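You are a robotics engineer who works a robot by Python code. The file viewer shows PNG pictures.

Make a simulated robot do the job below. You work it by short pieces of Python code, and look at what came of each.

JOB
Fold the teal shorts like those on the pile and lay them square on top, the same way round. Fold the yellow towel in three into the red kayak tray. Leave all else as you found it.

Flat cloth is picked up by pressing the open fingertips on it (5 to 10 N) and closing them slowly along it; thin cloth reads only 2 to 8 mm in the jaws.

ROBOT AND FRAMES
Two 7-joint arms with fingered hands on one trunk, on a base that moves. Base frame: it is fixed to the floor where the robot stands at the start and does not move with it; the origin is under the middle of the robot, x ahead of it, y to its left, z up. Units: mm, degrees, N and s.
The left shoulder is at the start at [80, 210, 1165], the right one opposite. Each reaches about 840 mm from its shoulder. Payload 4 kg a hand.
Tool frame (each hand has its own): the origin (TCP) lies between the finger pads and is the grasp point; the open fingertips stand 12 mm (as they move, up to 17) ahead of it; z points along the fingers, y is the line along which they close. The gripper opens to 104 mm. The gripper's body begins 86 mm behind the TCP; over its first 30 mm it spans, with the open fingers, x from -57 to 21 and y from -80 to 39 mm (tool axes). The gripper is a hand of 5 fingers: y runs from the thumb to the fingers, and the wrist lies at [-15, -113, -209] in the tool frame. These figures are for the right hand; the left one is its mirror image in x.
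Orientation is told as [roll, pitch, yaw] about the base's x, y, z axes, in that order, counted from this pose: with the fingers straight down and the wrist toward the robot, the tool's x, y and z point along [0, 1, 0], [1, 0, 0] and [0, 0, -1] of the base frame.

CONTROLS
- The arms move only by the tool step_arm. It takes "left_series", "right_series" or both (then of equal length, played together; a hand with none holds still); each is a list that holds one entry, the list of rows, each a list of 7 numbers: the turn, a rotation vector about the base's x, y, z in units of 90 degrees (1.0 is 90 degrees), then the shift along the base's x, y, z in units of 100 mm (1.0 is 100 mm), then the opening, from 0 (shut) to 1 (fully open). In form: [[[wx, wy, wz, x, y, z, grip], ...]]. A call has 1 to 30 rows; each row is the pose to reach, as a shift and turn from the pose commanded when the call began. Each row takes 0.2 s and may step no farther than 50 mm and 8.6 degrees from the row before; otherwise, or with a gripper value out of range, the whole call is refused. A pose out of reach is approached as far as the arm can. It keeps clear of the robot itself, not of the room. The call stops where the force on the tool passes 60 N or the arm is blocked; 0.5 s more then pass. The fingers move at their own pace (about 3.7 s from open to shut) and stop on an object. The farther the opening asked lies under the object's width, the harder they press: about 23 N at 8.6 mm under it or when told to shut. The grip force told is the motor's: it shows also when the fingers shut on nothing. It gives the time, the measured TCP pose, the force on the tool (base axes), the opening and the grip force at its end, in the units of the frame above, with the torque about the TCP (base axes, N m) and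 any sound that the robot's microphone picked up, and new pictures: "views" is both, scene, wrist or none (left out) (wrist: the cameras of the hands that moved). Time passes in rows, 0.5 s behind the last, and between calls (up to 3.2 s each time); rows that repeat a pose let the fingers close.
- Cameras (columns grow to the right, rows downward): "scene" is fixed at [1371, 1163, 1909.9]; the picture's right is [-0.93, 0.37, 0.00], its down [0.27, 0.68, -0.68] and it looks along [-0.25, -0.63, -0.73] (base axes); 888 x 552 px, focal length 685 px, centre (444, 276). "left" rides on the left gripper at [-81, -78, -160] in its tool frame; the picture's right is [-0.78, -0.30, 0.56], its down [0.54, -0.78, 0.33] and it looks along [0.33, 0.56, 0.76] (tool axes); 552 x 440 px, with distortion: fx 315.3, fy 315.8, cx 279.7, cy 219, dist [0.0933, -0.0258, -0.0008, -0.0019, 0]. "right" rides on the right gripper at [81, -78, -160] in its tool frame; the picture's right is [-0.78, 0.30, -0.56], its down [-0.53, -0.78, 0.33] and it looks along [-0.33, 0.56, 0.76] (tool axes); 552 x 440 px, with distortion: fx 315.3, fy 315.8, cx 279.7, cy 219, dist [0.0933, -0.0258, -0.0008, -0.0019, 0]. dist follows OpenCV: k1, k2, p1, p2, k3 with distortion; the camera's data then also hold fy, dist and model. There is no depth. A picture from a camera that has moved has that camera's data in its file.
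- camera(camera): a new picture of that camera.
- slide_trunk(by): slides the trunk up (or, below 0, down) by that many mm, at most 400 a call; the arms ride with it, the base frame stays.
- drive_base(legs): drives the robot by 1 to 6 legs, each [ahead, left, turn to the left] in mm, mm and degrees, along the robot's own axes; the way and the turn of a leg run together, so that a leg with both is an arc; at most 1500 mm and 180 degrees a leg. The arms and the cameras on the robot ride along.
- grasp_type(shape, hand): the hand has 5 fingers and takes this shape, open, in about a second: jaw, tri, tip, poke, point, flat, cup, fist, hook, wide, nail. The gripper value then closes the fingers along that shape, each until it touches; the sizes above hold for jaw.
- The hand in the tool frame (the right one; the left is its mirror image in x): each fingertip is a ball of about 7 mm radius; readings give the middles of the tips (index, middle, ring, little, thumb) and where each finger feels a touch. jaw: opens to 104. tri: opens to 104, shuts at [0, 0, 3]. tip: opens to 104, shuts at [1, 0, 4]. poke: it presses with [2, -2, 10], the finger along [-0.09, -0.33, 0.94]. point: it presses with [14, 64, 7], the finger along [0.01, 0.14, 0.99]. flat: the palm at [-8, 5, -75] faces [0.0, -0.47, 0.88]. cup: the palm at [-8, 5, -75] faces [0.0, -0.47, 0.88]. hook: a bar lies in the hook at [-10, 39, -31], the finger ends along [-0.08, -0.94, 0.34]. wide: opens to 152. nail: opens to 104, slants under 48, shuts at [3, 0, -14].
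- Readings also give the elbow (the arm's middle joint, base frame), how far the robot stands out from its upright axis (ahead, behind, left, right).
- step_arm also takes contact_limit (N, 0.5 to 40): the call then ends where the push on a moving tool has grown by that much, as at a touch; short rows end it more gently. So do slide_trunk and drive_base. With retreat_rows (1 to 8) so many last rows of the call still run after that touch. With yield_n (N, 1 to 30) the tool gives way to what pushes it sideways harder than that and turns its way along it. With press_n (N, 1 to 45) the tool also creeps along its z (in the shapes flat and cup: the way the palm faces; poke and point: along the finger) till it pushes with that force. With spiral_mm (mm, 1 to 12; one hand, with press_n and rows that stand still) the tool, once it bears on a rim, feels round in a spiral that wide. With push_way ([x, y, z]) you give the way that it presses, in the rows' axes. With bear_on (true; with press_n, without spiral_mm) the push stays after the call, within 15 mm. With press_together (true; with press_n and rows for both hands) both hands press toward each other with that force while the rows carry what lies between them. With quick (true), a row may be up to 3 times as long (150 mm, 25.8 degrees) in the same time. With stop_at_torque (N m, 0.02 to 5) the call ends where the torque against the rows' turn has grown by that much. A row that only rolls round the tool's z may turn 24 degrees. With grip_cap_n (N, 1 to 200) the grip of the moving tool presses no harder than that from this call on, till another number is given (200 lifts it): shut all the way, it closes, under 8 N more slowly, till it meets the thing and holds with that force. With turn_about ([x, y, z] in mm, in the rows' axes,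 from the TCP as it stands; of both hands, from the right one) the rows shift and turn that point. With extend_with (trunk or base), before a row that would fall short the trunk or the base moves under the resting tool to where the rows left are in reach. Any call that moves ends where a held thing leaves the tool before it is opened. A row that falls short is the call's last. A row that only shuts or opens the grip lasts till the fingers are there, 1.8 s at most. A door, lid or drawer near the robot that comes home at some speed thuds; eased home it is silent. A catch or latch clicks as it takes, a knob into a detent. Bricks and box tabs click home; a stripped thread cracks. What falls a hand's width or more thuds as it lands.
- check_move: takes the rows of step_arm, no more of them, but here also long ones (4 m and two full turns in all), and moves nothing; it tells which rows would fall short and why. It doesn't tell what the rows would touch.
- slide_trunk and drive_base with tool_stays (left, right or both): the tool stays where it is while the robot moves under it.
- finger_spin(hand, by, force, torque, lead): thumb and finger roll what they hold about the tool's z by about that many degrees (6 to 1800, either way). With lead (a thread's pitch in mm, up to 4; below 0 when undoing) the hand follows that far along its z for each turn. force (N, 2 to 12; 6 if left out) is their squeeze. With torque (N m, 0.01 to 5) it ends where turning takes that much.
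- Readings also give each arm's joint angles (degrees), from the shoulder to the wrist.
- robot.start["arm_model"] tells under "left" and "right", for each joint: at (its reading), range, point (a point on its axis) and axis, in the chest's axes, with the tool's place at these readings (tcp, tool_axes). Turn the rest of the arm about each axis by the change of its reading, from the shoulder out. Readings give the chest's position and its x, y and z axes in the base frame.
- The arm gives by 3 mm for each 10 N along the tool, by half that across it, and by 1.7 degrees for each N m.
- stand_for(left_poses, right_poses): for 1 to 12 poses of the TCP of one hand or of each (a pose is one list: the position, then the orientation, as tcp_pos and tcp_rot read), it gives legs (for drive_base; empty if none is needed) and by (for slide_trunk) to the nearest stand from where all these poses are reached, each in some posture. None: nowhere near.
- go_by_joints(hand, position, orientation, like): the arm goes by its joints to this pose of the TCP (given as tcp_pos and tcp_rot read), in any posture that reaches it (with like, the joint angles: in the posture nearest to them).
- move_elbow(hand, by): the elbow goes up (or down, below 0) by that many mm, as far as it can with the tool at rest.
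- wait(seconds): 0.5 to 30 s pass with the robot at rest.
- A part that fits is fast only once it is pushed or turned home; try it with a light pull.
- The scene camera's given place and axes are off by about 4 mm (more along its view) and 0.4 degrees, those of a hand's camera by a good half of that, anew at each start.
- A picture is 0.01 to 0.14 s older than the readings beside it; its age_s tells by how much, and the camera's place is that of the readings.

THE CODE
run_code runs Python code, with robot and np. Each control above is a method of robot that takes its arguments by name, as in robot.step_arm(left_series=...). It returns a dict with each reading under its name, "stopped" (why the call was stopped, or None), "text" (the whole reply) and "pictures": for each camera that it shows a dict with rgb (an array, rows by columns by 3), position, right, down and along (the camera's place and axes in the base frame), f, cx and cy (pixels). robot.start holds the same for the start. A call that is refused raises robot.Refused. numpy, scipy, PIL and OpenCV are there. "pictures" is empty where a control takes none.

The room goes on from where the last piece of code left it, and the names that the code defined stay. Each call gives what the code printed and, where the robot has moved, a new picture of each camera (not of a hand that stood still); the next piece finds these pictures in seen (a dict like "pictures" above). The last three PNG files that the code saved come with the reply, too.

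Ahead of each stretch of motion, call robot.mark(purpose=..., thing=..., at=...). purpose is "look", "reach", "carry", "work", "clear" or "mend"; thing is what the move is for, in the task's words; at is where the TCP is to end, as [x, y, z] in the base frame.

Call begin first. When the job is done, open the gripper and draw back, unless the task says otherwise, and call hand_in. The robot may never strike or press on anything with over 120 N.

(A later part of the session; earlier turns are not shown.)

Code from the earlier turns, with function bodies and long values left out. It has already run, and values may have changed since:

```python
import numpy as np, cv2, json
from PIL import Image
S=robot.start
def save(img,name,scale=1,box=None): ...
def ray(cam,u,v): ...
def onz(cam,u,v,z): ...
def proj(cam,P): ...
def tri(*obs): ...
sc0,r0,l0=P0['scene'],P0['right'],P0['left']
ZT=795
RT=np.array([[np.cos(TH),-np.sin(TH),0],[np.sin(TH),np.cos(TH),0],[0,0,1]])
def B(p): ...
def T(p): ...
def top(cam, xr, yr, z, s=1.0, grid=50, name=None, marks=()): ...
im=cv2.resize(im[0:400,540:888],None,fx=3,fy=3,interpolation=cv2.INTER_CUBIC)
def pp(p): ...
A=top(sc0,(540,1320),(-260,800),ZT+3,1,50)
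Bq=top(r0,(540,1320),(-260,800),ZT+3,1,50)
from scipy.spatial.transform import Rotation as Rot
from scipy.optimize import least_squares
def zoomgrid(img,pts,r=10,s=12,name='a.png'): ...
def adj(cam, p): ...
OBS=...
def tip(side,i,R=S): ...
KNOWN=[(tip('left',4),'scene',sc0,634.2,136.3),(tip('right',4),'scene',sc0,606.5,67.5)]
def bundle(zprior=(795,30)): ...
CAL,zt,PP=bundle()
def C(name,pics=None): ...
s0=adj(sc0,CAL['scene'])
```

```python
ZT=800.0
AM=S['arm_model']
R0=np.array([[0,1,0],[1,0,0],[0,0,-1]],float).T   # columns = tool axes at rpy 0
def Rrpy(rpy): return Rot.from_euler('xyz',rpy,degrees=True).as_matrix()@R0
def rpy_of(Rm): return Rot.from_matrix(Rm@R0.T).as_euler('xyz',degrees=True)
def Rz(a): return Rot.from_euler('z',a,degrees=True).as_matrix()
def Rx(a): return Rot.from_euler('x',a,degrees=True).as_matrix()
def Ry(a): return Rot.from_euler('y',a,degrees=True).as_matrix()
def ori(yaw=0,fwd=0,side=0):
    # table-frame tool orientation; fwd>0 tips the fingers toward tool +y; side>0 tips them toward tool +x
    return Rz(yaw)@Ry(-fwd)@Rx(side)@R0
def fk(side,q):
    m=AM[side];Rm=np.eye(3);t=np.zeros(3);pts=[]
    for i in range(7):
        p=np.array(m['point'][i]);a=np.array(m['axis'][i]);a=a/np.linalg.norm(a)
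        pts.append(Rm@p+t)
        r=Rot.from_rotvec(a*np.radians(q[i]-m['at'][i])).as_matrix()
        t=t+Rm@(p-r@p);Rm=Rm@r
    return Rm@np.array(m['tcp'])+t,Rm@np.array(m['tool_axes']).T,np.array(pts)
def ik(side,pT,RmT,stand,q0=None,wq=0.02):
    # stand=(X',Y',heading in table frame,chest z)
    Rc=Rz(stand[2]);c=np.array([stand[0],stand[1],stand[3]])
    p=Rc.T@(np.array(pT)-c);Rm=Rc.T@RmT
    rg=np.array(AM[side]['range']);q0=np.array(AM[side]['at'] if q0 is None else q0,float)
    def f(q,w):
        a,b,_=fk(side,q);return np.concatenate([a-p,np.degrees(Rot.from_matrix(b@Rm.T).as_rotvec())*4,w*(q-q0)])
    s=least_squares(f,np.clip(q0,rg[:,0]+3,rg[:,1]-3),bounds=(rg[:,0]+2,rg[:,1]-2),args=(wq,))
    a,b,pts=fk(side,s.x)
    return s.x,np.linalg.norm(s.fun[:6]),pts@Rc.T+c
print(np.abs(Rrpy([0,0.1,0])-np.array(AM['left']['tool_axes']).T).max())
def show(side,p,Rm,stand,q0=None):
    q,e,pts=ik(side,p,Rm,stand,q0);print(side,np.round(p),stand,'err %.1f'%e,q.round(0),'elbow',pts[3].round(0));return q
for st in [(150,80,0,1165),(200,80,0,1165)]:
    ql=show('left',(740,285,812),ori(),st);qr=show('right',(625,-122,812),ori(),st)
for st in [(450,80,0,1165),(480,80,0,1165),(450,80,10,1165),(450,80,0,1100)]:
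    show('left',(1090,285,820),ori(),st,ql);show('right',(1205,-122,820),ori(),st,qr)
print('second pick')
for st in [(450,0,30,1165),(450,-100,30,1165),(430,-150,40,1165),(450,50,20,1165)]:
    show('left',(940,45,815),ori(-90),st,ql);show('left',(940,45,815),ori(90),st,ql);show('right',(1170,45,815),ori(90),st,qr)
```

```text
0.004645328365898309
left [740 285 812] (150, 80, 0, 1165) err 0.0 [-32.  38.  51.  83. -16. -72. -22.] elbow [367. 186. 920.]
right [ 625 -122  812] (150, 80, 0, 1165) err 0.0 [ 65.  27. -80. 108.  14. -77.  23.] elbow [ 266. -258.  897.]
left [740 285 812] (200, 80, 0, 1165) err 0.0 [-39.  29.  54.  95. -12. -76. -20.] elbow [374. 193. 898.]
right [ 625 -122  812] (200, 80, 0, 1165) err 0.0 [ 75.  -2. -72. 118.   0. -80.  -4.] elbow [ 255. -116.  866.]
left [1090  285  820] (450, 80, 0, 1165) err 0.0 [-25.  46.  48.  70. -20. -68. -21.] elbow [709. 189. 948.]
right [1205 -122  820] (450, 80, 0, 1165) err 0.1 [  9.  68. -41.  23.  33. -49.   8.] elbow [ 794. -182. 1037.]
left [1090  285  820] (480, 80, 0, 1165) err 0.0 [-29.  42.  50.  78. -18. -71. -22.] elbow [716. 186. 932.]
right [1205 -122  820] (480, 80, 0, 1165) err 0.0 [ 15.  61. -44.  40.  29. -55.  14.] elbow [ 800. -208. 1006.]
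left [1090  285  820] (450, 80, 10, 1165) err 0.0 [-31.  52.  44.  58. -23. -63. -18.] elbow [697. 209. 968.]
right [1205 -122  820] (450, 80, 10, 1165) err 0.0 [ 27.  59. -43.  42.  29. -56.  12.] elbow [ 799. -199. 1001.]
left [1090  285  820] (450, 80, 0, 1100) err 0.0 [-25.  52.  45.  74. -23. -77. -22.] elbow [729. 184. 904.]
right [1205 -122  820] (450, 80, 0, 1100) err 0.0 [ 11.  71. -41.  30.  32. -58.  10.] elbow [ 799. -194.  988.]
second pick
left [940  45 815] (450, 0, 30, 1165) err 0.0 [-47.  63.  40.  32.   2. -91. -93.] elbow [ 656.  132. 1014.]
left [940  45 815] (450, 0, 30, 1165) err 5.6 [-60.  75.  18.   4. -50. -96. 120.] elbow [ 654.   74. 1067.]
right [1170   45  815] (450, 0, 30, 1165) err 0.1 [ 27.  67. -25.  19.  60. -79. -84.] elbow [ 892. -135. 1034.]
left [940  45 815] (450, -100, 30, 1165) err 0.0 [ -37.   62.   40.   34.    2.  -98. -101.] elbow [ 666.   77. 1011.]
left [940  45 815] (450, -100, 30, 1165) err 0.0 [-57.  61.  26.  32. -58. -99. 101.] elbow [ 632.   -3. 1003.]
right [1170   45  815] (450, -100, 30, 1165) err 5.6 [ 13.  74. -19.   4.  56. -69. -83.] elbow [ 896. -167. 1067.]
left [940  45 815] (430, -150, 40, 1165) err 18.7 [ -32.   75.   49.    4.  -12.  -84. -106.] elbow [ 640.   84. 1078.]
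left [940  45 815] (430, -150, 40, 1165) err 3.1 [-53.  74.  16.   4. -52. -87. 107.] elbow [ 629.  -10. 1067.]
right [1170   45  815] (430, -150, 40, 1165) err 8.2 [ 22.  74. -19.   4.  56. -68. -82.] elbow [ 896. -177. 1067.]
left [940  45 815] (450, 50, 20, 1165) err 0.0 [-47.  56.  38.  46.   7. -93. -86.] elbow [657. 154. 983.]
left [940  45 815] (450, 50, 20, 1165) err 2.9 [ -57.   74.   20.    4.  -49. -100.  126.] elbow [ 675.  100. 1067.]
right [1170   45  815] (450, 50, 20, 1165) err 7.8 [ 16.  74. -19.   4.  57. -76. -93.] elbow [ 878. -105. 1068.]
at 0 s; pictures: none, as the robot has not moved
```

```python
RD=dict(S)
LOG=[]
def upd(r,quiet=False):
    for k,v in r.items():
        if k not in('pictures','text'): RD[k]=v
    LOG.append(r)
    if not quiet: status(r)
    return r
def pose(side):
    return T(RD[side+'_tcp_pos']),RT.T@Rrpy(RD[side+'_tcp_rot'])
def stand():
    x,y,h=RD['robot x, y, heading'];p=T([x,y,0]);return (round(p[0],1),round(p[1],1),round(h+22.8,1),RD['chest position'][2])
def status(r=None):
    if r is not None: print('t',r.get('t'),'stopped:',r.get('stopped'))
    for s in('left','right'):
        p,Rm=pose(s);print(' ',s,p.round(1),'rpy',rpy_of(Rm).round(1),'F',T(RD[s+'_force']).round(1),'w',RD[s+'_gripper_width'],'gf',RD[s+'_gripper_force'],'q',np.round(RD[s+'_joint angles']),'elb',T(RD[s+'_elbow']).round(0))
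    print('  stand',stand())
    if r is not None:
        known=set(S.keys())
        for k,v in r.items():
            if k not in known: print('  ',k,':',v)
def mark(purpose,thing,pT): robot.mark(purpose=purpose,thing=thing,at=[float(x) for x in B(pT).round(0)])
def leg_to(X,Y,h,frm=None):
    s=frm or stand();d=Rz(-s[2])[:2,:2]@np.array([X-s[0],Y-s[1]]);th=np.radians(h-s[2])
    if abs(th)>1e-4:
        V=np.array([[np.sin(th),-(1-np.cos(th))],[1-np.cos(th),np.sin(th)]])/th;d=np.linalg.solve(V,d)
    return [float(d[0]),float(d[1]),float(h-s[2])]
def drive(X,Y,h,**kw): return upd(robot.drive_base(legs=[leg_to(X,Y,h)],**kw))
# column footprint check
for z in (300,330,360):
    print(z,[onz(s0,540+u/3-0.5,v/3-0.5,z)[:2].round(0) for u,v in[(492,737),(580,834),(655,812)]])
print(leg_to(180,70,0))
mark('reach','teal shorts',(625,-122,812))
r=drive(180,70,0)
print(r['text'])
```

```text
300 [array([-47., -61.]), array([-45.,  98.]), array([-141.,  100.])]
330 [array([-21., -39.]), array([-19., 118.]), array([-113.,  120.])]
360 [array([  6., -16.]), array([  8., 137.]), array([-85., 140.])]
[189.98318204539316, 31.110293418902536, -22.8]
t 2.3 stopped: None
  left [711.  145.8 967.7] rpy [ 0.1  0.1 -0.2] F [-0.7 -0.3  0.6] w 103.7 gf 0.0 q [-48.  50.  40. 100. -35. -98.  -9.] elb [397. 105. 959.]
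  right [ 560.5 -215.4  920.7] rpy [ 0.   0.2 -0.3] F [ 0.8 -0.4  0.9] w 103.7 gf 0.2 q [ 85.  34. -70. 132.  36. -98.  13.] elb [ 254. -305.  912.]
  stand (np.float64(183.8), np.float64(67.9), -0.4, 1164.6)
t: 2.3
left_tcp_pos: [711.9, -141.1, 967.7]
left_tcp_rot: [0.1, 0.1, -23.0]
left_force: [-0.8, 0.0, 0.6]
left_ft_torque: [0.1, -0.01, -0.09]
left_gripper_width: 103.7
left_gripper_force: 0.0
left_shape: jaw
left_fingertips: [[-6.0, 58.4, 3.0], [11.5, 58.8, 3.3], [28.1, 60.8, 0.1], [43.0, 57.4, -19.3], [-0.4, -59.4, 1.4]]
left_joint angles: [-48.4, 49.8, 39.8, 100.4, -35.2, -97.5, -9.1]
left_elbow: [407.0, -57.0, 959.0]
right_tcp_pos: [433.2, -415.8, 920.7]
right_tcp_rot: [0.0, 0.2, -23.1]
right_force: [0.6, -0.7, 0.9]
right_ft_torque: [-0.12, 0.36, -0.08]
right_gripper_width: 103.7
right_gripper_force: 0.2
right_shape: jaw
right_fingertips: [[5.6, 58.8, 2.3], [-10.9, 59.1, 3.9], [-27.3, 59.0, 0.5], [-43.0, 57.2, -19.2], [0.2, -59.6, 1.3]]
right_joint angles: [85.4, 34.0, -70.0, 132.1, 36.4, -98.5, 12.8]
right_elbow: [116.0, -380.0, 912.0]
trunk travel left (down, up): [-540.0, 300.0]
robot x, y, heading: [195.8, -8.6, -23.2]
stands out: [600.0, 270.0, 300.0, 440.0]
chest position: [195.3, -9.0, 1164.6]
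chest axes: [[0.9201, -0.3917, -0.0018], [0.3917, 0.9201, 0.0011], [0.0012, -0.0017, 1.0]]
at 2 s; pictures: scene, right, left
```

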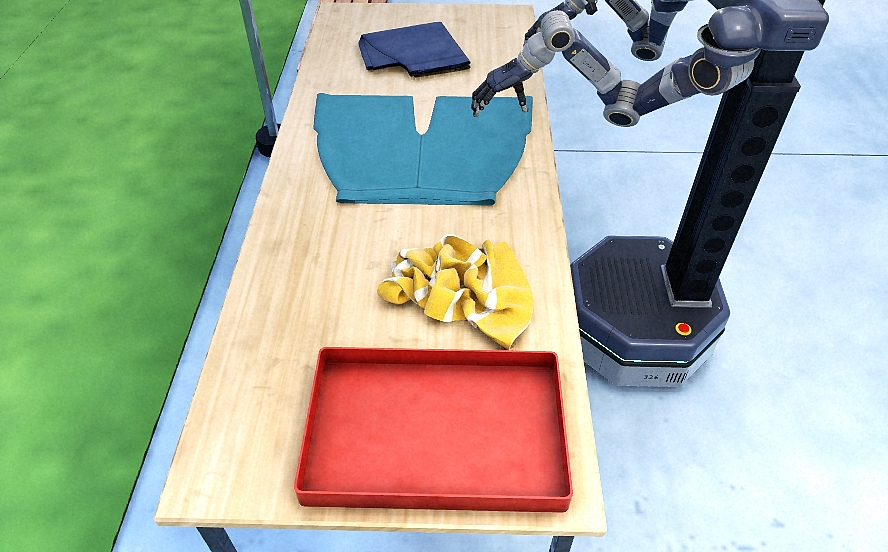

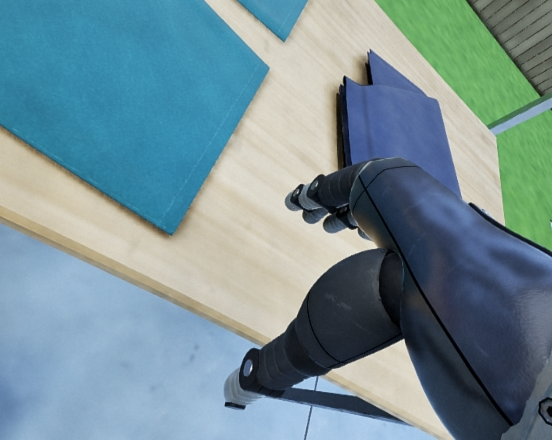

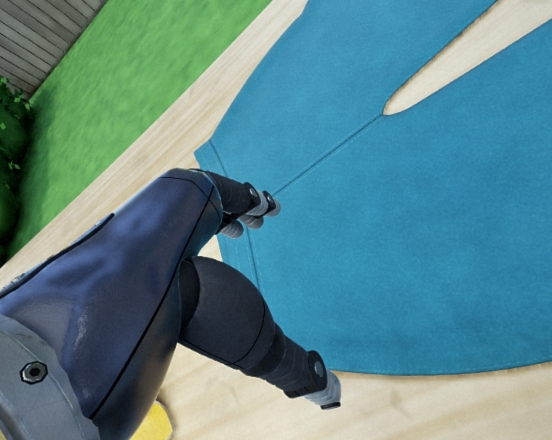

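```python
P1=dict(seen)
save(P1['right']['rgb'],'a.png',6,(320,35,480,205))
zoomgrid(P1['right']['rgb'],[(171,235),(269,69),(284,42),(370,50),(344,76),(438,100)],name='b.png')
zoomgrid(P1['left']['rgb'],[(384,114),(194,152),(210,139),(273,196)],name='c.png')
```

```text
at 2 s; pictures: a.png, b.png, c.png
```

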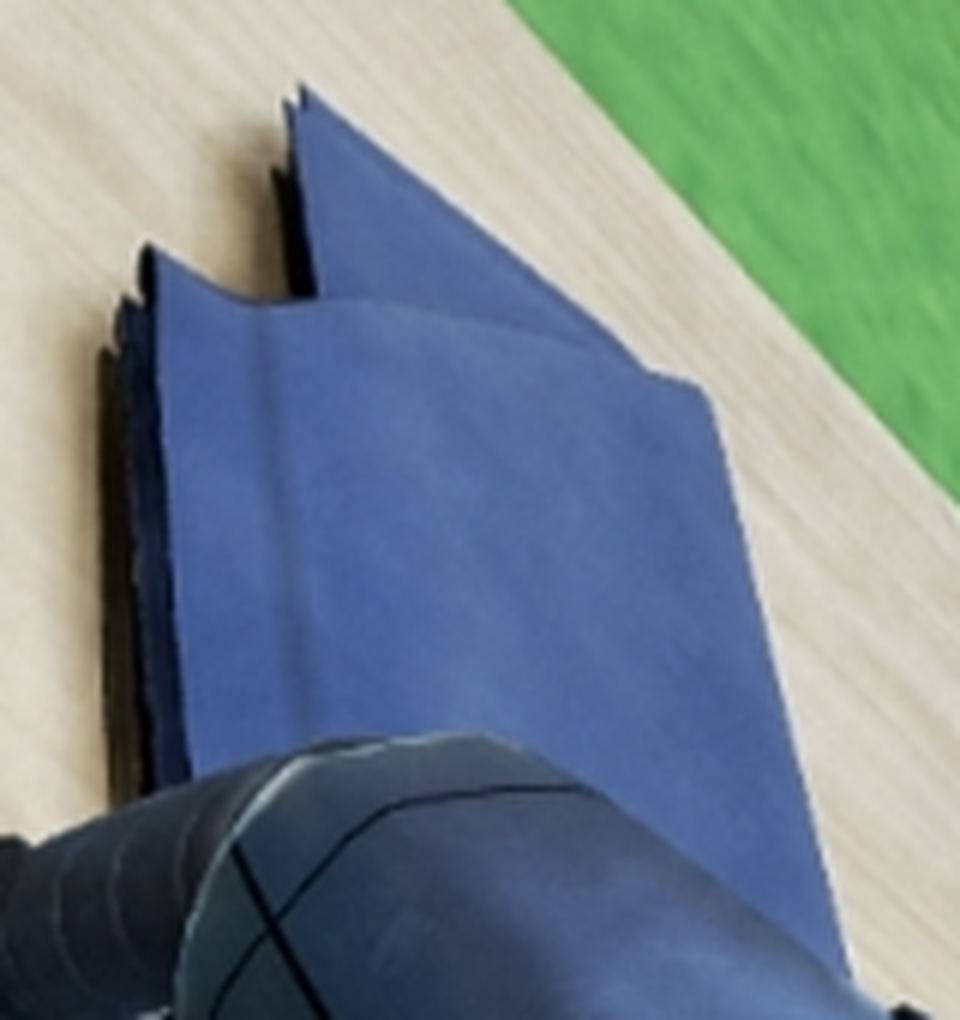

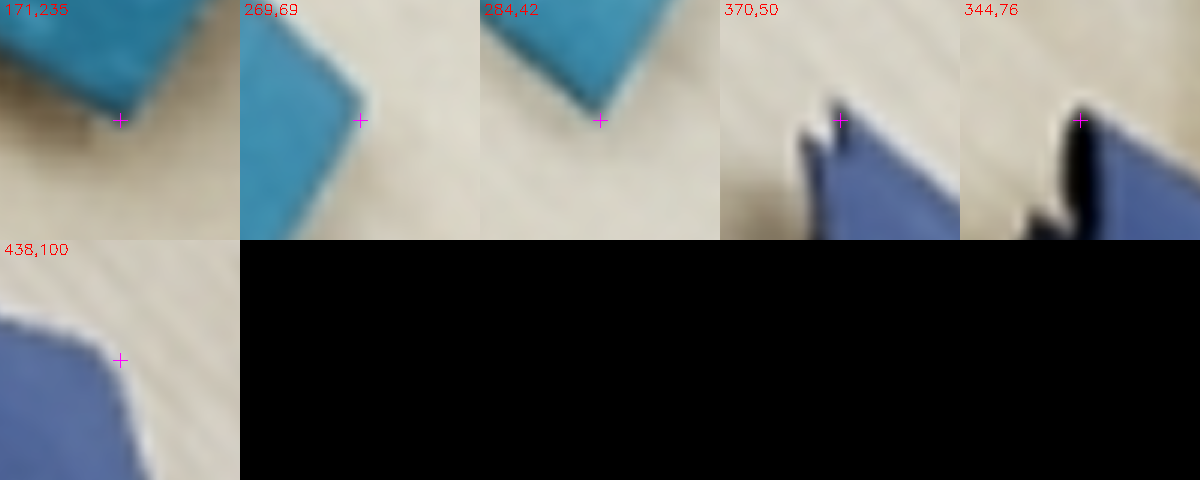

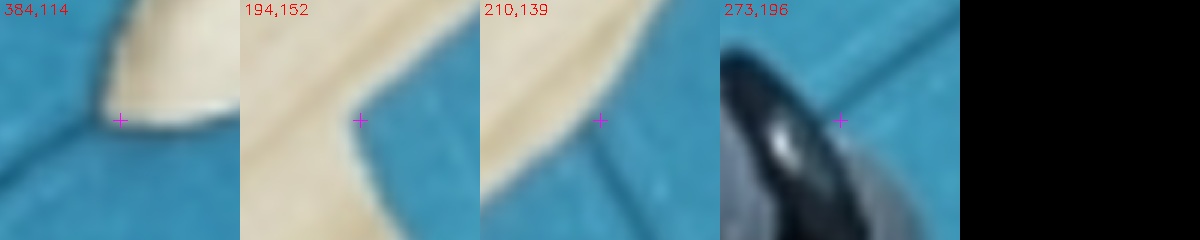

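```python
r1,l1=P1['right'],P1['left']
OBS[2][2].append(('right',r1,171.5,235.6))
OBS[5][2].append(('right',r1,284,41.8))
OBS[3][2].append(('left',l1,382.3,114.3))
OBS.append((4,2,[('scene',sc0,436.2,95.8),('right',r1,269.3,67.5)]))
OBS.append((8,4,[('scene',sc0,337.2,190.2),('left',l1,208.8,140.5)]))
CAL,zt,PP=bundle()
print(np.array([T(p) for p in PP]).round(1))
s0=adj(sc0,CAL['scene']);R1=adj(r1,CAL['right'])
# pile points: hem outer corner (top leg), waist outer corner (top), fold outer corner
for nm,a,b in [('hem',(366.3,66.3),(369.8,48.5)),('waist',(409.8,71.2),(344.3,75)),('foldfar',(361.5,34.3),(436.5,99))]:
    p,e=tri((s0,*a),(R1,*b));print(nm,T(p).round(0),e)
zoomgrid(sc0['rgb'],[(366.3,66.3),(409.8,71.2),(361.5,34.3),(441,21.5),(469.5,61),(436.2,95.8),(337.2,190.2)],name='a.png')
top(s0,(700,1200),(-650,-200),840,2,50,'b.png');top(R1,(700,1200),(-650,-200),840,2,50,'c.png');
```

```text
cost 4.381453404874826 n 74
[[ 0.37 -0.03 -0.21  0.17 -0.25  1.2 ]
 [ 0.2  -0.08  0.05 -0.47 -1.56 -0.68]
 [-0.11 -0.12  0.02 -1.26  0.02  0.82]] 799.9302878597276
[[ 721.4  318.6  808.9]
 [ 716.2  278.1  808.4]
 [ 598.4 -160.6  807.5]
 [ 915.7   29.2  802.9]
 [1230.8 -158.3  807.9]
 [ 950.  -159.9  803.8]
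 [ 614.4   10.1  804.6]
 [ 880.1 -159.9  804.4]
 [1111.5  281.6  806.9]]
hem [1099. -295.  820.] [0.1, 0.1]
waist [ 963. -261.  825.] [0.0, 0.0]
foldfar [1132. -474.  830.] [0.1, 0.1]
at 2 s; pictures: a.png, b.png, c.png
```

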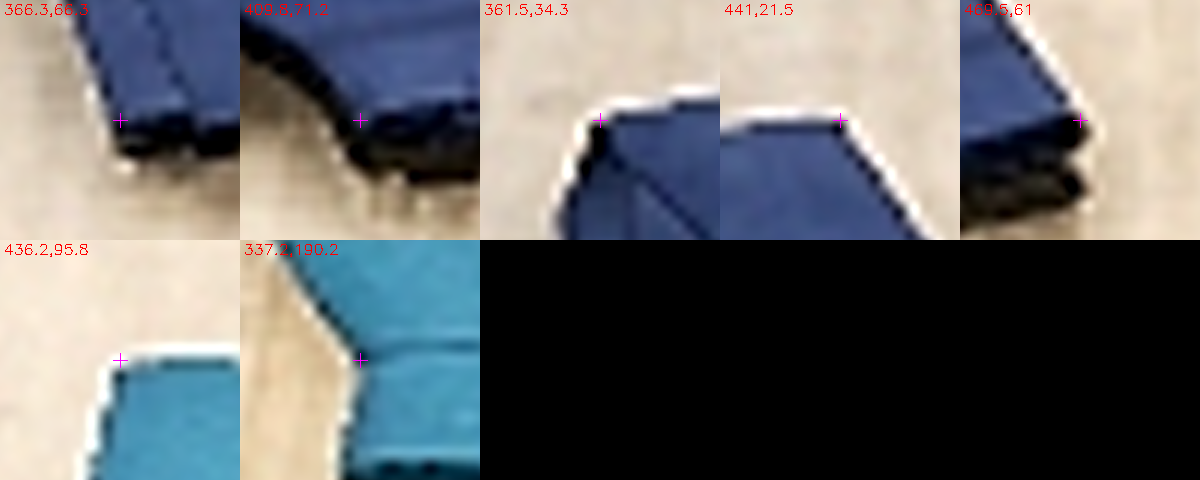

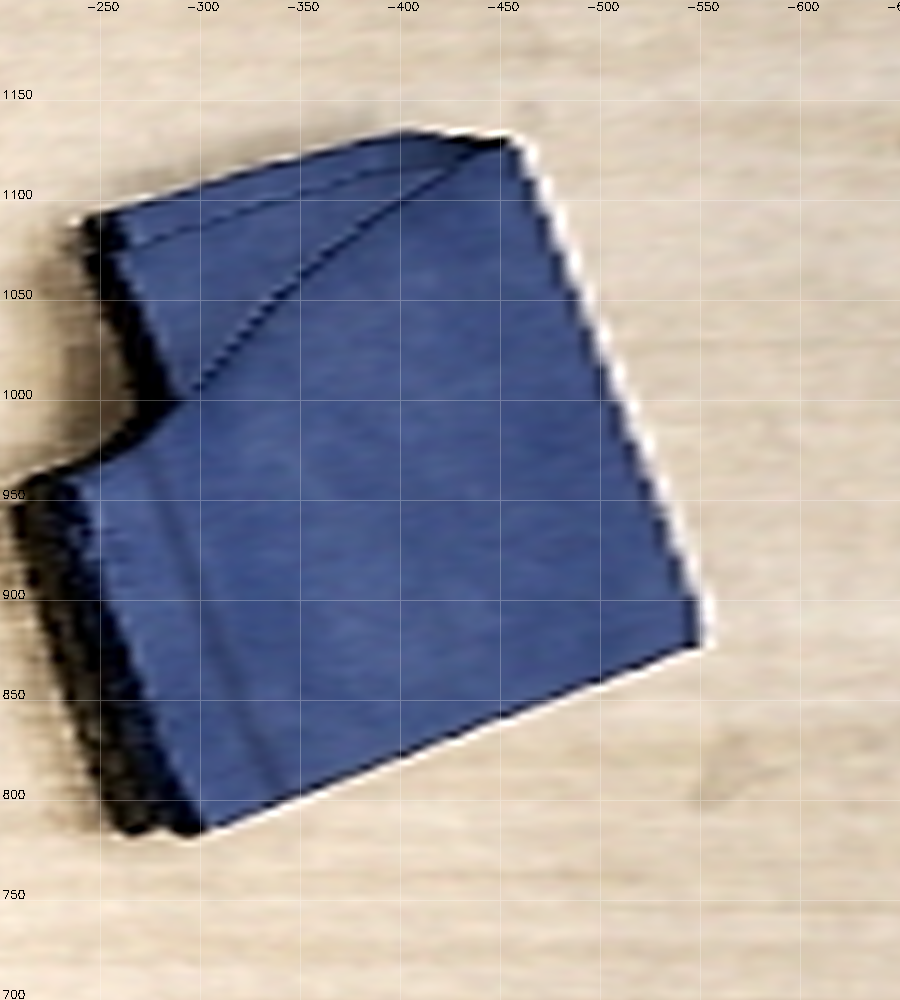

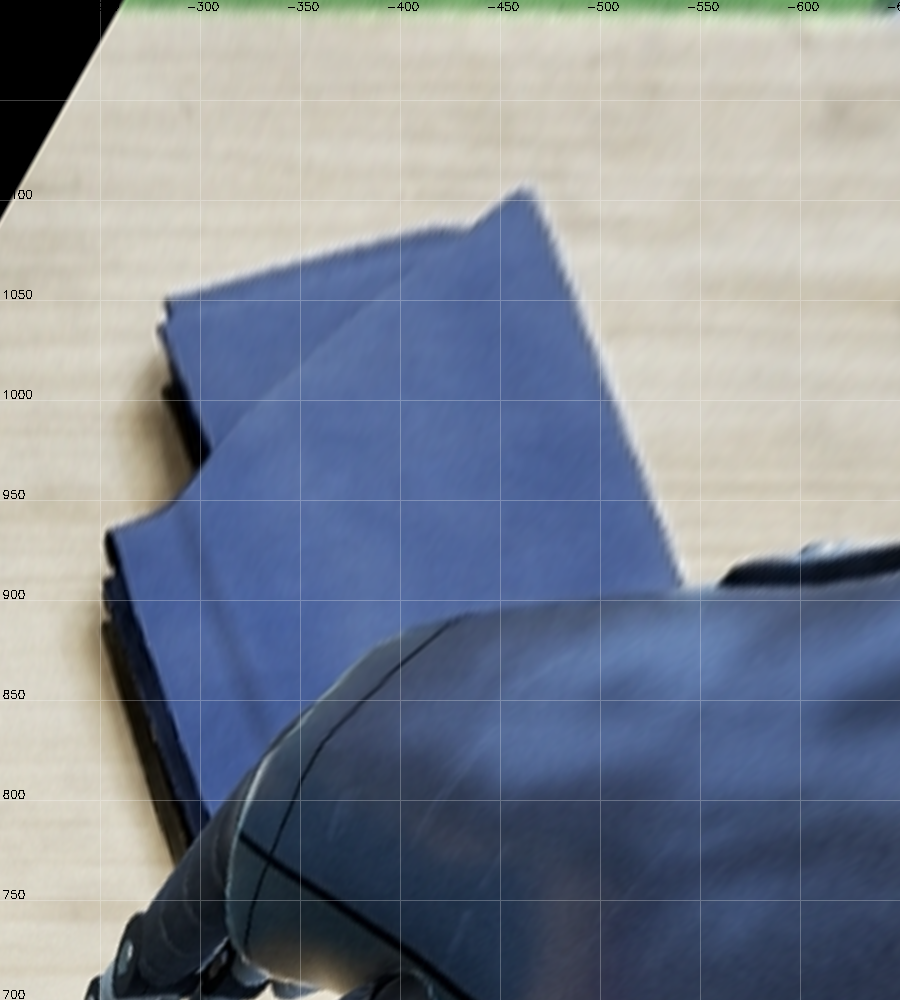

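```python
from scipy.interpolate import PchipInterpolator
GR={'left':1.0,'right':1.0}
def plan(L=None,R=None,step=32,rstep=6.5,n=None,ease=True,hold=0):
    # L,R: lists of (pos,Rm or None,grip mm or None) in the table frame; same count
    W={}
    for s,w in(('left',L),('right',R)):
        if w is None: continue
        p0,R0_=pose(s);a=[np.concatenate([np.zeros(6),[GR[s]]])]
        for p,Rm,g in w:
            v=a[-1].copy()
            if Rm is not None:
                rv=np.degrees(Rot.from_matrix(Rm@R0_.T).as_rotvec());v[:3]=rv
            if p is not None: v[3:6]=np.array(p,float)-p0
            if g is not None: v[6]=g/104
            a.append(v)
        W[s]=np.array(a)
    seg=np.max([np.maximum(np.linalg.norm(np.diff(a[:,3:6],axis=0),axis=1)/step,np.linalg.norm(np.diff(a[:,:3],axis=0),axis=1)/rstep) for a in W.values()],axis=0)
    seg=np.maximum(seg,0.3);s_=np.concatenate([[0],np.cumsum(seg)])
    N=n or int(np.ceil(s_[-1]+(2 if ease else 0)))
    u=np.arange(1,N+1)/N
    if ease and N>3:
        v=np.ones(N);k=min(2,N//2)
        for i in range(k): v[i]=v[-1-i]=(i+0.7)/(k+0.7)
        u=np.cumsum(v)/v.sum()
    out={}
    for s,a in W.items():
        r=PchipInterpolator(s_,a,axis=0)(u*s_[-1])
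        rows=[[*(RT@x[:3]/90),*(RT@x[3:6]/100),float(np.clip(x[6],0,1))] for x in r]
        rows+= [rows[-1]]*hold
        out[s+'_series']=[[[float(c) for c in row] for row in rows]]
    return out
def run(pl,quiet=False,**kw):
    r=robot.step_arm(**pl,**kw)
    for s in('left','right'):
        if s+'_series' in pl: GR[s]=pl[s+'_series'][0][-1][6]
    return upd(r,quiet)
def chk(pl):
    r=robot.check_move(**pl);print([len(v[0]) for v in pl.values()],r['text']);return r
def move(L=None,R=None,step=32,rstep=6.5,n=None,ease=True,hold=0,**kw):
    return run(plan(L,R,step,rstep,n,ease,hold),**kw)
pl=plan(L=[((745,270,880),ori(),55),((751,288,836),ori(),48)],R=[((625,-138,865),ori(),55),((635,-125,836),ori(),48)],step=20)
chk(pl)
mark('reach','teal shorts, near edge',(635,-125,812))
run(pl);
```

```text
[13, 13] every row is in reach
left fingertips at the last pose, as now bent (base frame): [[855.0, -52.0, 833.0], [862.0, -37.0, 832.0], [870.0, -22.0, 836.0], [873.0, -7.0, 855.0], [749.0, -1.0, 834.0]]
right fingertips at the last pose, as now bent (base frame): [[592.0, -377.0, 834.0], [587.0, -393.0, 833.0], [580.0, -409.0, 837.0], [573.0, -422.0, 856.0], [482.0, -337.0, 834.0]]
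t 6.0 stopped: None
  left [750.8 289.1 836.1] rpy [ 0.1  0.1 -0.3] F [-1.4 -0.   1.8] w 48.0 gf 0.0 q [-32.  37.  52.  91. -15. -79. -25.] elb [397. 175. 917.]
  right [ 634.8 -124.2  836.5] rpy [ 0.  -0.2  0.2] F [ 0.2 -0.7 -0.1] w 48.5 gf 0.1 q [ 67.  27. -82. 116.  14. -83.  26.] elb [ 295. -274.  897.]
  stand (np.float64(183.8), np.float64(68.0), -0.4, 1164.8)
   left joints allow a turn about the tool's z of : [140.0, -150.0]
   right joints allow a turn about the tool's z of : [50.0, -220.0]
at 6 s; pictures: scene, right, left
```

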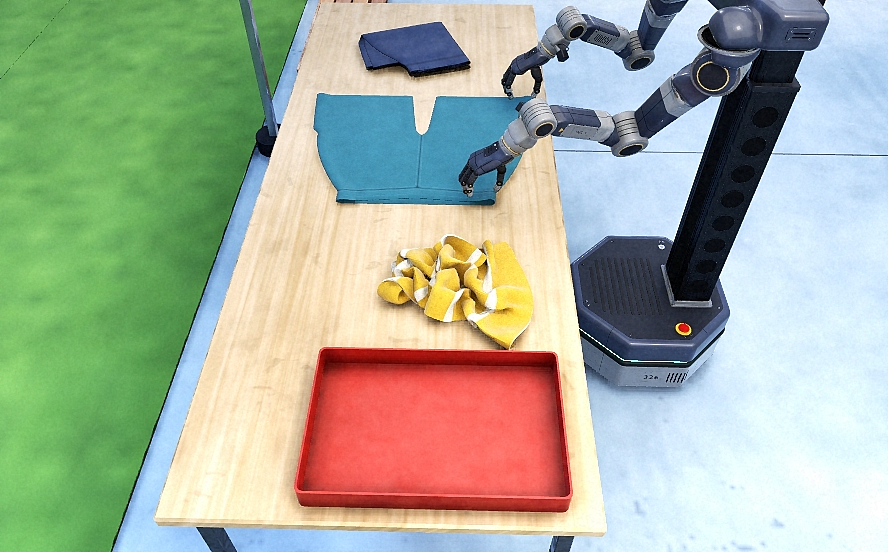

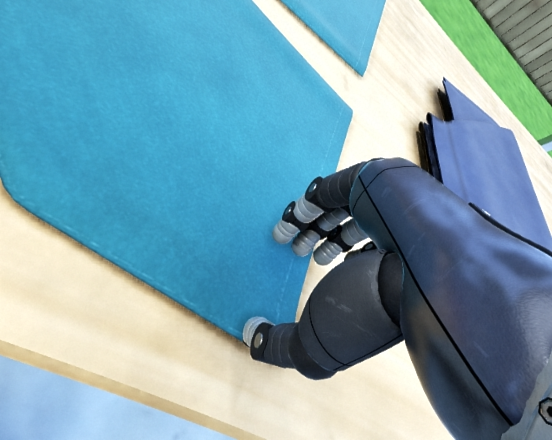

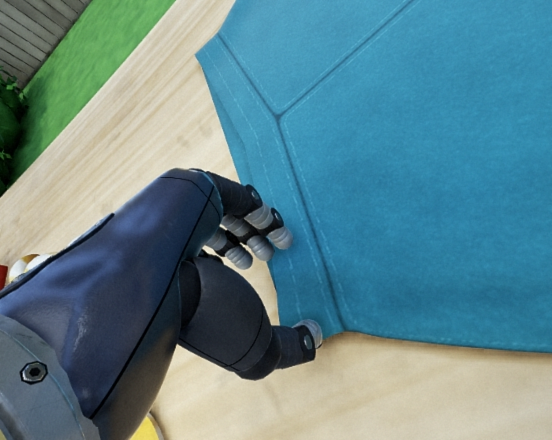

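```python
def tips(side):
    p,Rm=pose(side);return np.array([p+Rm@np.array(t) for t in RD[side+'_fingertips']])
print(tips('left').round(0),tips('right').round(0))
a=top(C('left'),(670,850),(200,380),807,3,20,marks=tips('left'))
b=top(C('right'),(560,740),(-220,-40),807,3,20,marks=tips('right'))
Image.fromarray(np.hstack([a,b])).save('a.png')
```

```text
[[782. 283. 832.]
 [783. 300. 832.]
 [783. 316. 836.]
 [785. 332. 848.]
 [720. 290. 833.]] [[ 665. -118.  833.]
 [ 666. -135.  832.]
 [ 667. -151.  837.]
 [ 669. -168.  849.]
 [ 604. -124.  834.]]
at 6 s; pictures: a.png
```

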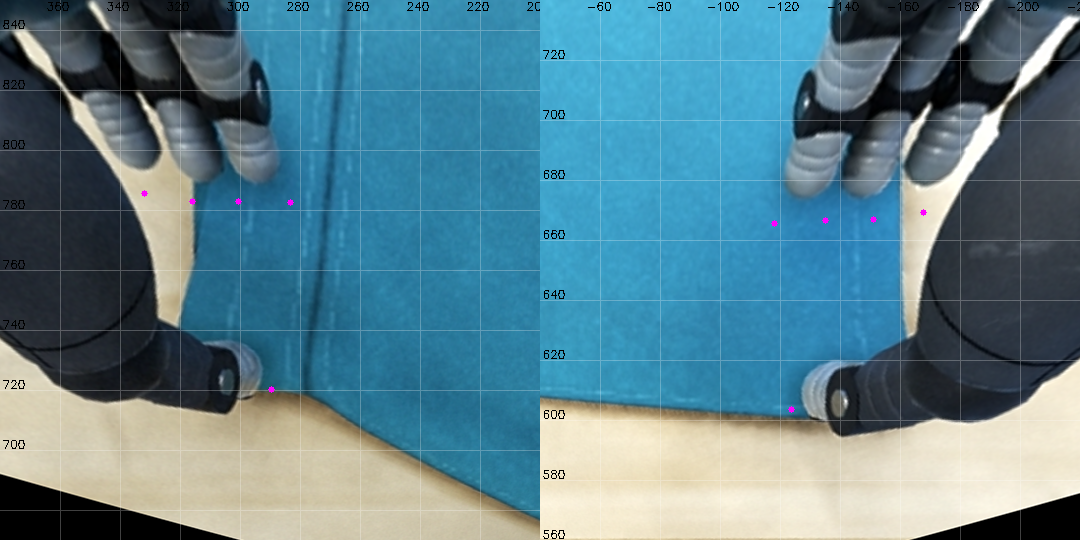

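```python
def pinch(sides,force=7,wait=5,nclose=9,after=3,**kw):
    pl={}
    for s in sides:
        g0=GR[s];gs=[g0]*wait+list(g0*(1-np.arange(1,nclose+1)/nclose))+[0]*after
        pl[s+'_series']=[[[0,0,0,0,0,0,float(max(g,0))] for g in gs]]
    return run(pl,press_n=force,**kw)
move(L=[((753,289,817),ori(),48)],R=[((635,-125,817),ori(),48)],n=2)
r=pinch(['left','right'])
print(r['text'])
```

```text
t 6.9 stopped: None
  left [752.3 288.7 817.5] rpy [0.1 0.2 0.2] F [-0.4  0.4  3.1] w 48.0 gf 0.0 q [-32.  35.  53.  89. -14. -76. -24.] elb [390. 178. 912.]
  right [ 634.4 -124.6  817.3] rpy [-0.   0.2 -0.1] F [ 1.2 -0.3  0.9] w 48.5 gf 0.1 q [ 70.  25. -86. 114.  11. -80.  24.] elb [ 283. -265.  892.]
  stand (np.float64(183.8), np.float64(68.0), -0.4, 1164.8)
   left joints allow a turn about the tool's z of : [130.0, -150.0]
   right joints allow a turn about the tool's z of : [60.0, -220.0]
t 12.2 stopped: None
  left [752.5 289.  814.1] rpy [-0.4 -0.3  0.2] F [ 1.  -1.1  6.4] w 11.8 gf 22.6 q [-32.  34.  53.  89. -13. -75. -24.] elb [388. 179. 910.]
  right [ 634.8 -123.9  812.8] rpy [ 0.1 -0.2  0.1] F [2.5 2.3 8.1] w 10.3 gf 22.6 q [ 72.  24. -87. 114.  11. -78.  24.] elb [ 278. -262.  890.]
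  stand (np.float64(183.8), np.float64(68.0), -0.4, 1164.8)
   left_mean force : [-0.16, -0.54, 6.13]
   right_mean force : [3.18, -0.22, 6.19]
   left joints allow a turn about the tool's z of : [130.0, -150.0]
   right joints allow a turn about the tool's z of : [60.0, -210.0]
t: 12.2
left_tcp_pos: [805.7, -25.2, 814.1]
left_tcp_rot: [-0.4, -0.3, -22.6]
left_force: [0.5, -1.4, 6.4]
left_mean force: [-0.16, -0.54, 6.13]
left_ft_torque: [0.22, -0.01, -0.25]
left_gripper_width: 11.8
left_gripper_force: 22.6
left_shape: jaw
left_fingertips: [[-7.4, 14.1, 4.1], [11.2, 13.9, 2.5], [26.6, 8.9, 0.2], [43.2, 10.6, -11.9], [-3.1, -4.1, 0.2]]
left_joint angles: [-32.3, 34.3, 53.0, 88.7, -12.8, -74.6, -24.1]
left_elbow: [427.0, 15.0, 910.0]
right_tcp_pos: [537.2, -360.2, 812.8]
right_tcp_rot: [0.1, -0.2, -22.7]
right_force: [3.2, 1.2, 8.1]
right_mean force: [3.18, -0.22, 6.19]
right_ft_torque: [-0.05, 0.29, -0.01]
right_gripper_width: 10.3
right_gripper_force: 22.6
right_shape: jaw
right_fingertips: [[4.8, 12.7, 4.2], [-11.1, 11.6, 2.6], [-27.5, 9.4, -0.4], [-43.3, 11.6, -13.0], [2.1, -1.1, -0.5]]
right_joint angles: [71.6, 23.8, -86.8, 113.5, 10.7, -78.4, 23.6]
right_elbow: [155.0, -349.0, 890.0]
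left joints allow a turn about the tool's z of: [130.0, -150.0]
right joints allow a turn about the tool's z of: [60.0, -210.0]
trunk travel left (down, up): [-540.0, 300.0]
robot x, y, heading: [195.8, -8.5, -23.2]
stands out: [620.0, 270.0, 300.0, 400.0]
chest position: [195.0, -7.8, 1164.8]
chest axes: [[0.9201, -0.3917, -0.0011], [0.3917, 0.9201, 0.0002], [0.0009, -0.0006, 1.0]]
at 12 s; pictures: scene, right, left
```

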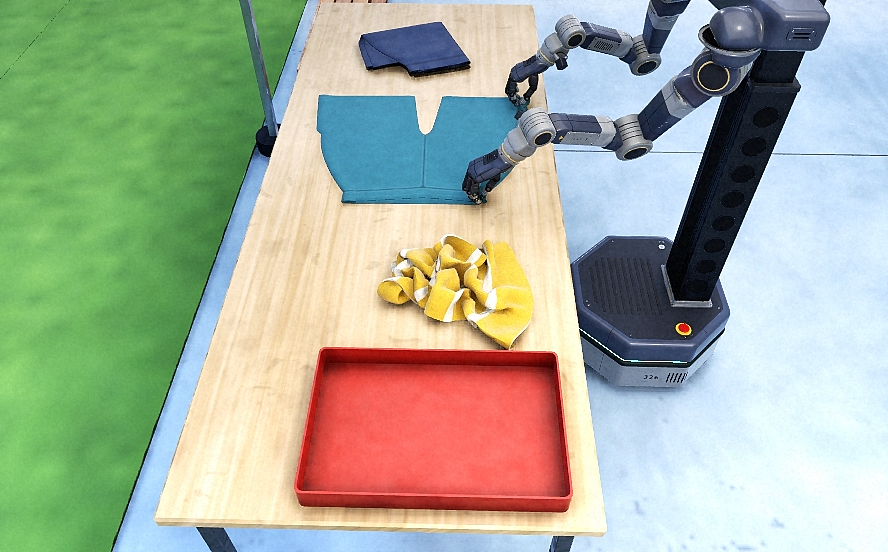

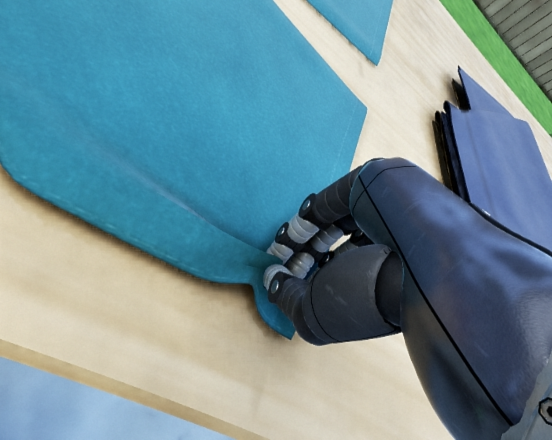

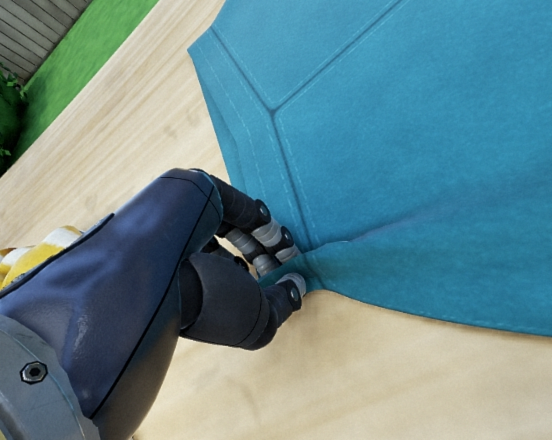

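```python
top(C('scene'),(540,1320),(-260,400),ZT+4,1.4,50,'a.png');
save(seen['right']['rgb'],'b.png',4,(180,200,380,360));save(seen['left']['rgb'],'c.png',4,(200,190,400,350))
```

```text
at 12 s; pictures: a.png, b.png, c.png
```

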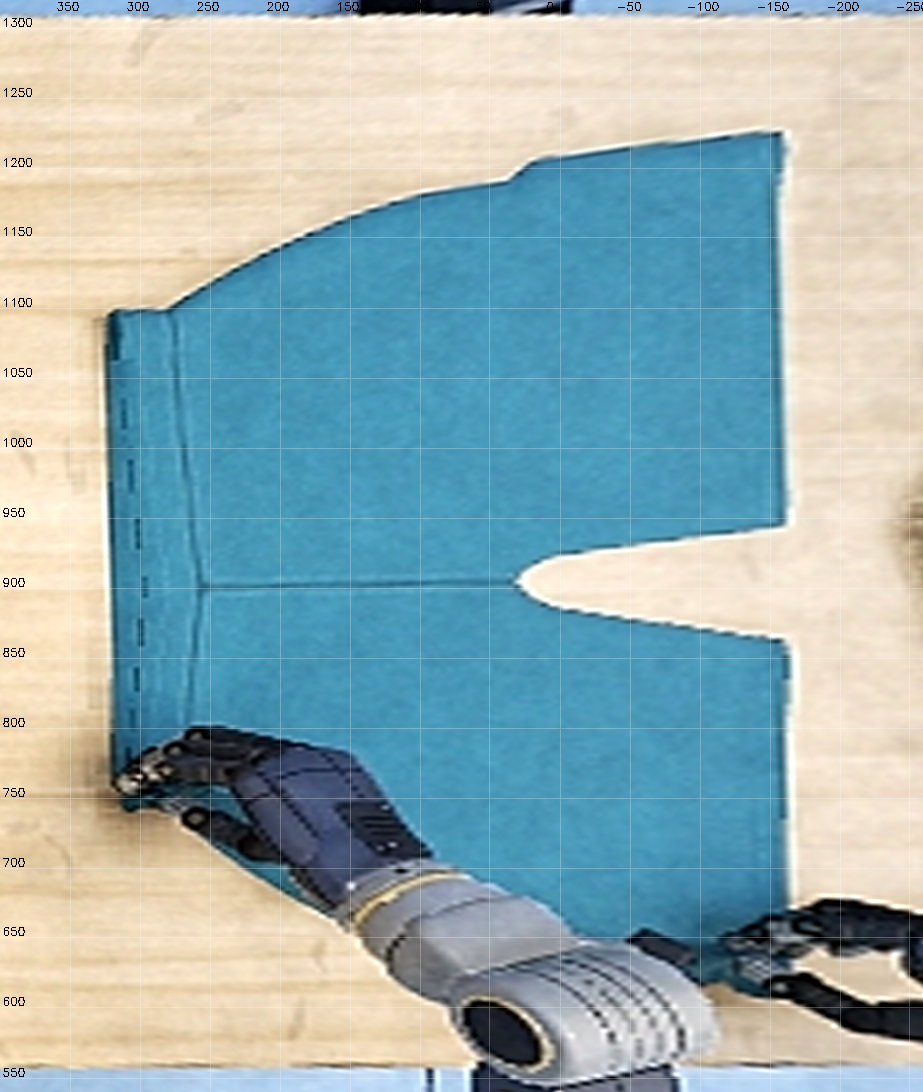

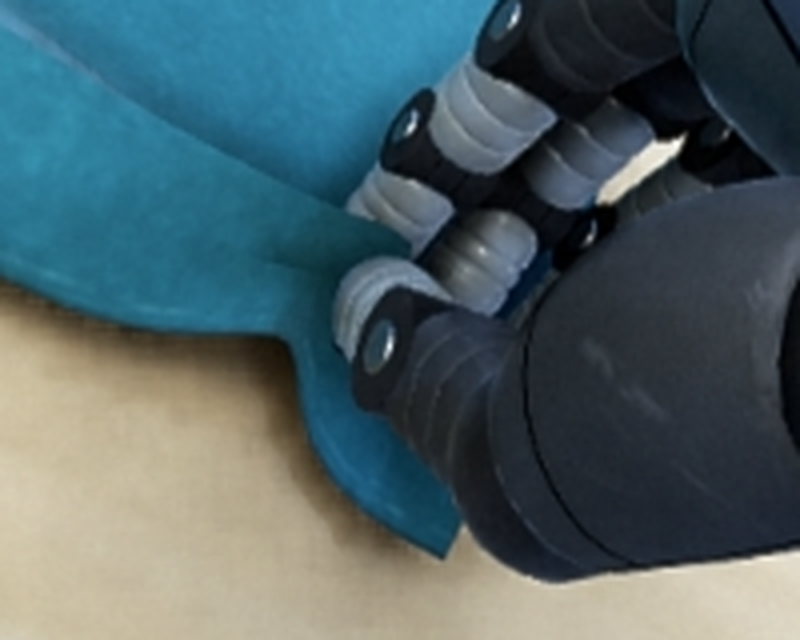

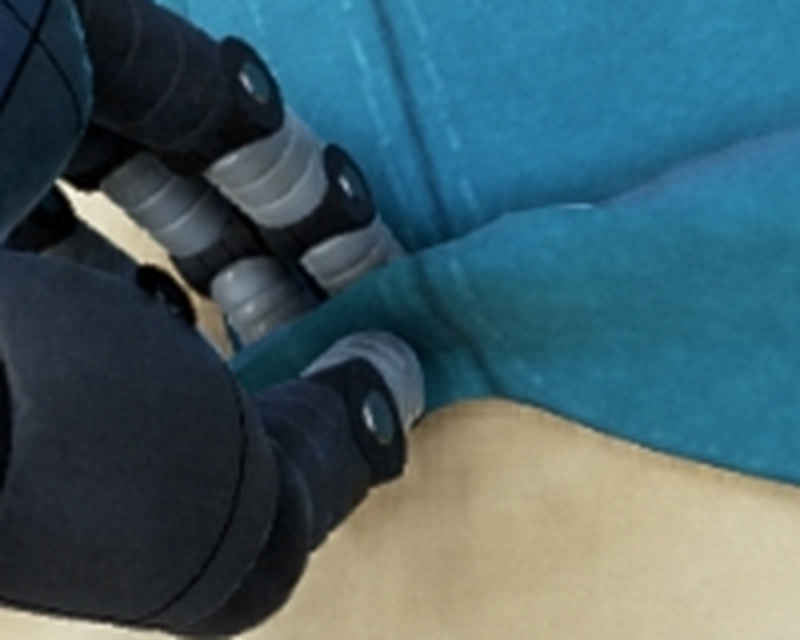

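```python
XC=902
def arc(pts):
    L=[((XC+x*0.554,289,814+z*0.554),ori(),0) for x,z in pts]
    R=[((XC+1+x,-123,813+z),ori(),0) for x,z in pts]
    return L,R
for st in [(184,68,0,1165),(450,68,0,1165)]:
    show('left',(XC+14,289,814+130),ori(),st,RD['left_joint angles']);show('right',(XC+26,-123,813+232),ori(),st,RD['right_joint angles'])
L,R=arc([(-255,30),(-222,85),(-160,155),(-80,212),(25,232)])
pl=plan(L,R,step=26);chk(pl)
mark('work','teal shorts, fold lengthwise',(XC+26,-123,1045))
run(pl);
```

```text
left [916 289 944] (184, 68, 0, 1165) err 0.0 [-11.  71.  40.  44. -29. -71. -17.] elbow [ 533.  212. 1055.]
right [ 928 -123 1045] (184, 68, 0, 1165) err 0.0 [ 13.  88. -51.  35.  46. -74.  15.] elbow [ 549. -225. 1143.]
left [916 289 944] (450, 68, 0, 1165) err 0.0 [ -35.   39.   49.  118.  -20. -106.  -28.] elbow [667. 164. 925.]
right [ 928 -123 1045] (450, 68, 0, 1165) err 0.0 [  41.   68.  -49.  112.   47. -110.   41.] elbow [ 725. -331. 1042.]
[18, 18] every row is in reach
left fingertips at the last pose, as now bent (base frame): [[966.0, -100.0, 935.0], [973.0, -84.0, 936.0], [975.0, -67.0, 939.0], [983.0, -53.0, 951.0], [951.0, -90.0, 939.0]]
right fingertips at the last pose, as now bent (base frame): [[821.0, -474.0, 1037.0], [814.0, -488.0, 1038.0], [805.0, -502.0, 1041.0], [800.0, -517.0, 1053.0], [807.0, -471.0, 1042.0]]
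t 16.4 stopped: None
  left [916.1 288.4 939. ] rpy [0.1 0.2 0.3] F [-2.7  0.6 -0.1] w 9.8 gf 22.5 q [-12.  71.  40.  46. -29. -71. -17.] elb [ 532.  208. 1051.]
  right [ 927.9 -123.6 1041.1] rpy [-0.   0.2 -0.1] F [ 0.9  1.1 -0.8] w 4.6 gf 22.9 q [ 12.  86. -45.  37.  40. -76.  14.] elb [ 548. -221. 1131.]
  stand (np.float64(183.8), np.float64(68.0), -0.4, 1165.0)
   left joints allow a turn about the tool's z of : [50.0, -60.0]
   right joints allow a turn about the tool's z of : [50.0, -40.0]
at 16 s; pictures: scene, right, left
```

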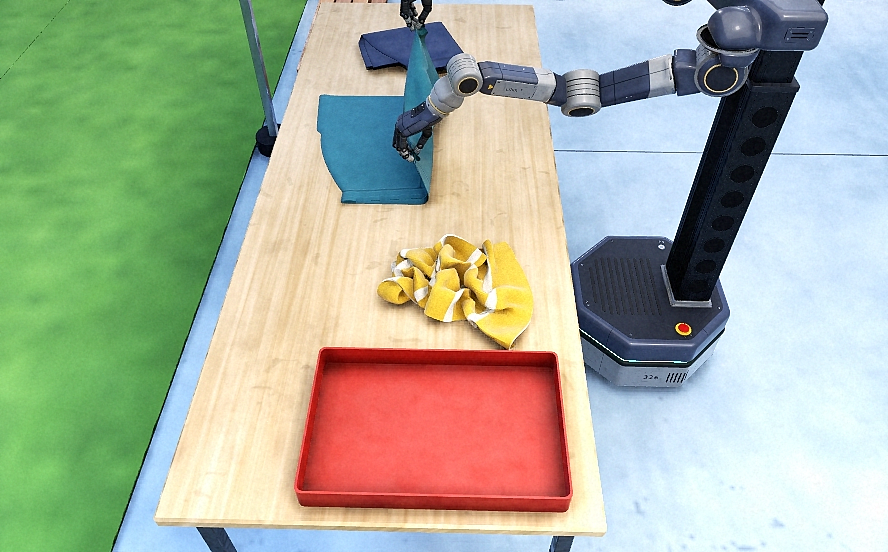

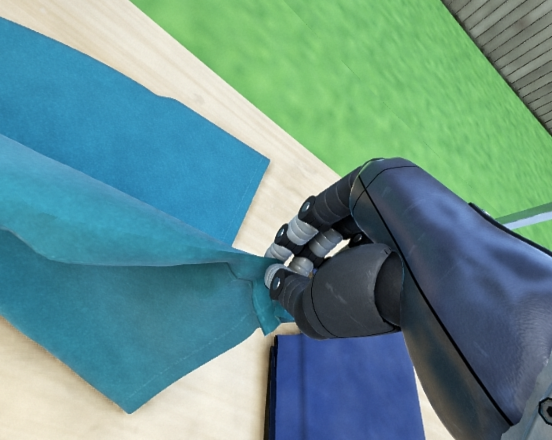

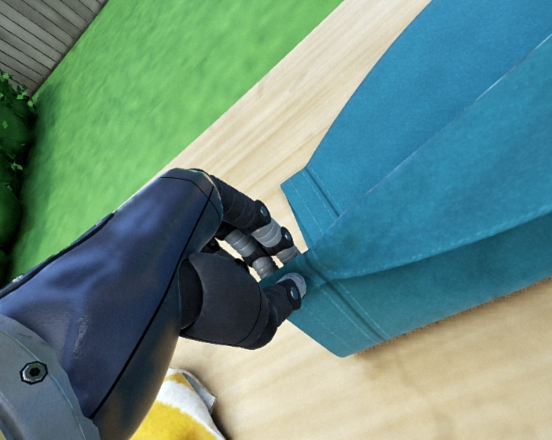

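```python
r=drive(455,68,-0.4,tool_stays='both')
top(C('scene'),(540,1320),(-260,400),ZT+4,1.4,50,'a.png');
```

```text
t 23.1 stopped: None
  left [909.3 288.1 939.7] rpy [0.1 0.2 0.2] F [ 1.4  0.3 -0.2] w 9.6 gf 23.0 q [ -37.   39.   51.  119.  -20. -106.  -29.] elb [659. 160. 922.]
  right [ 920.8 -123.8 1041.2] rpy [ 0.   0.6 -0.2] F [2.1 0.5 0.3] w 4.6 gf 22.8 q [  38.   65.  -46.  114.   44. -114.   39.] elb [ 726. -318. 1026.]
  stand (np.float64(445.3), np.float64(69.8), -0.1, 1164.3)
at 23 s; pictures: scene, right, left, a.png
```

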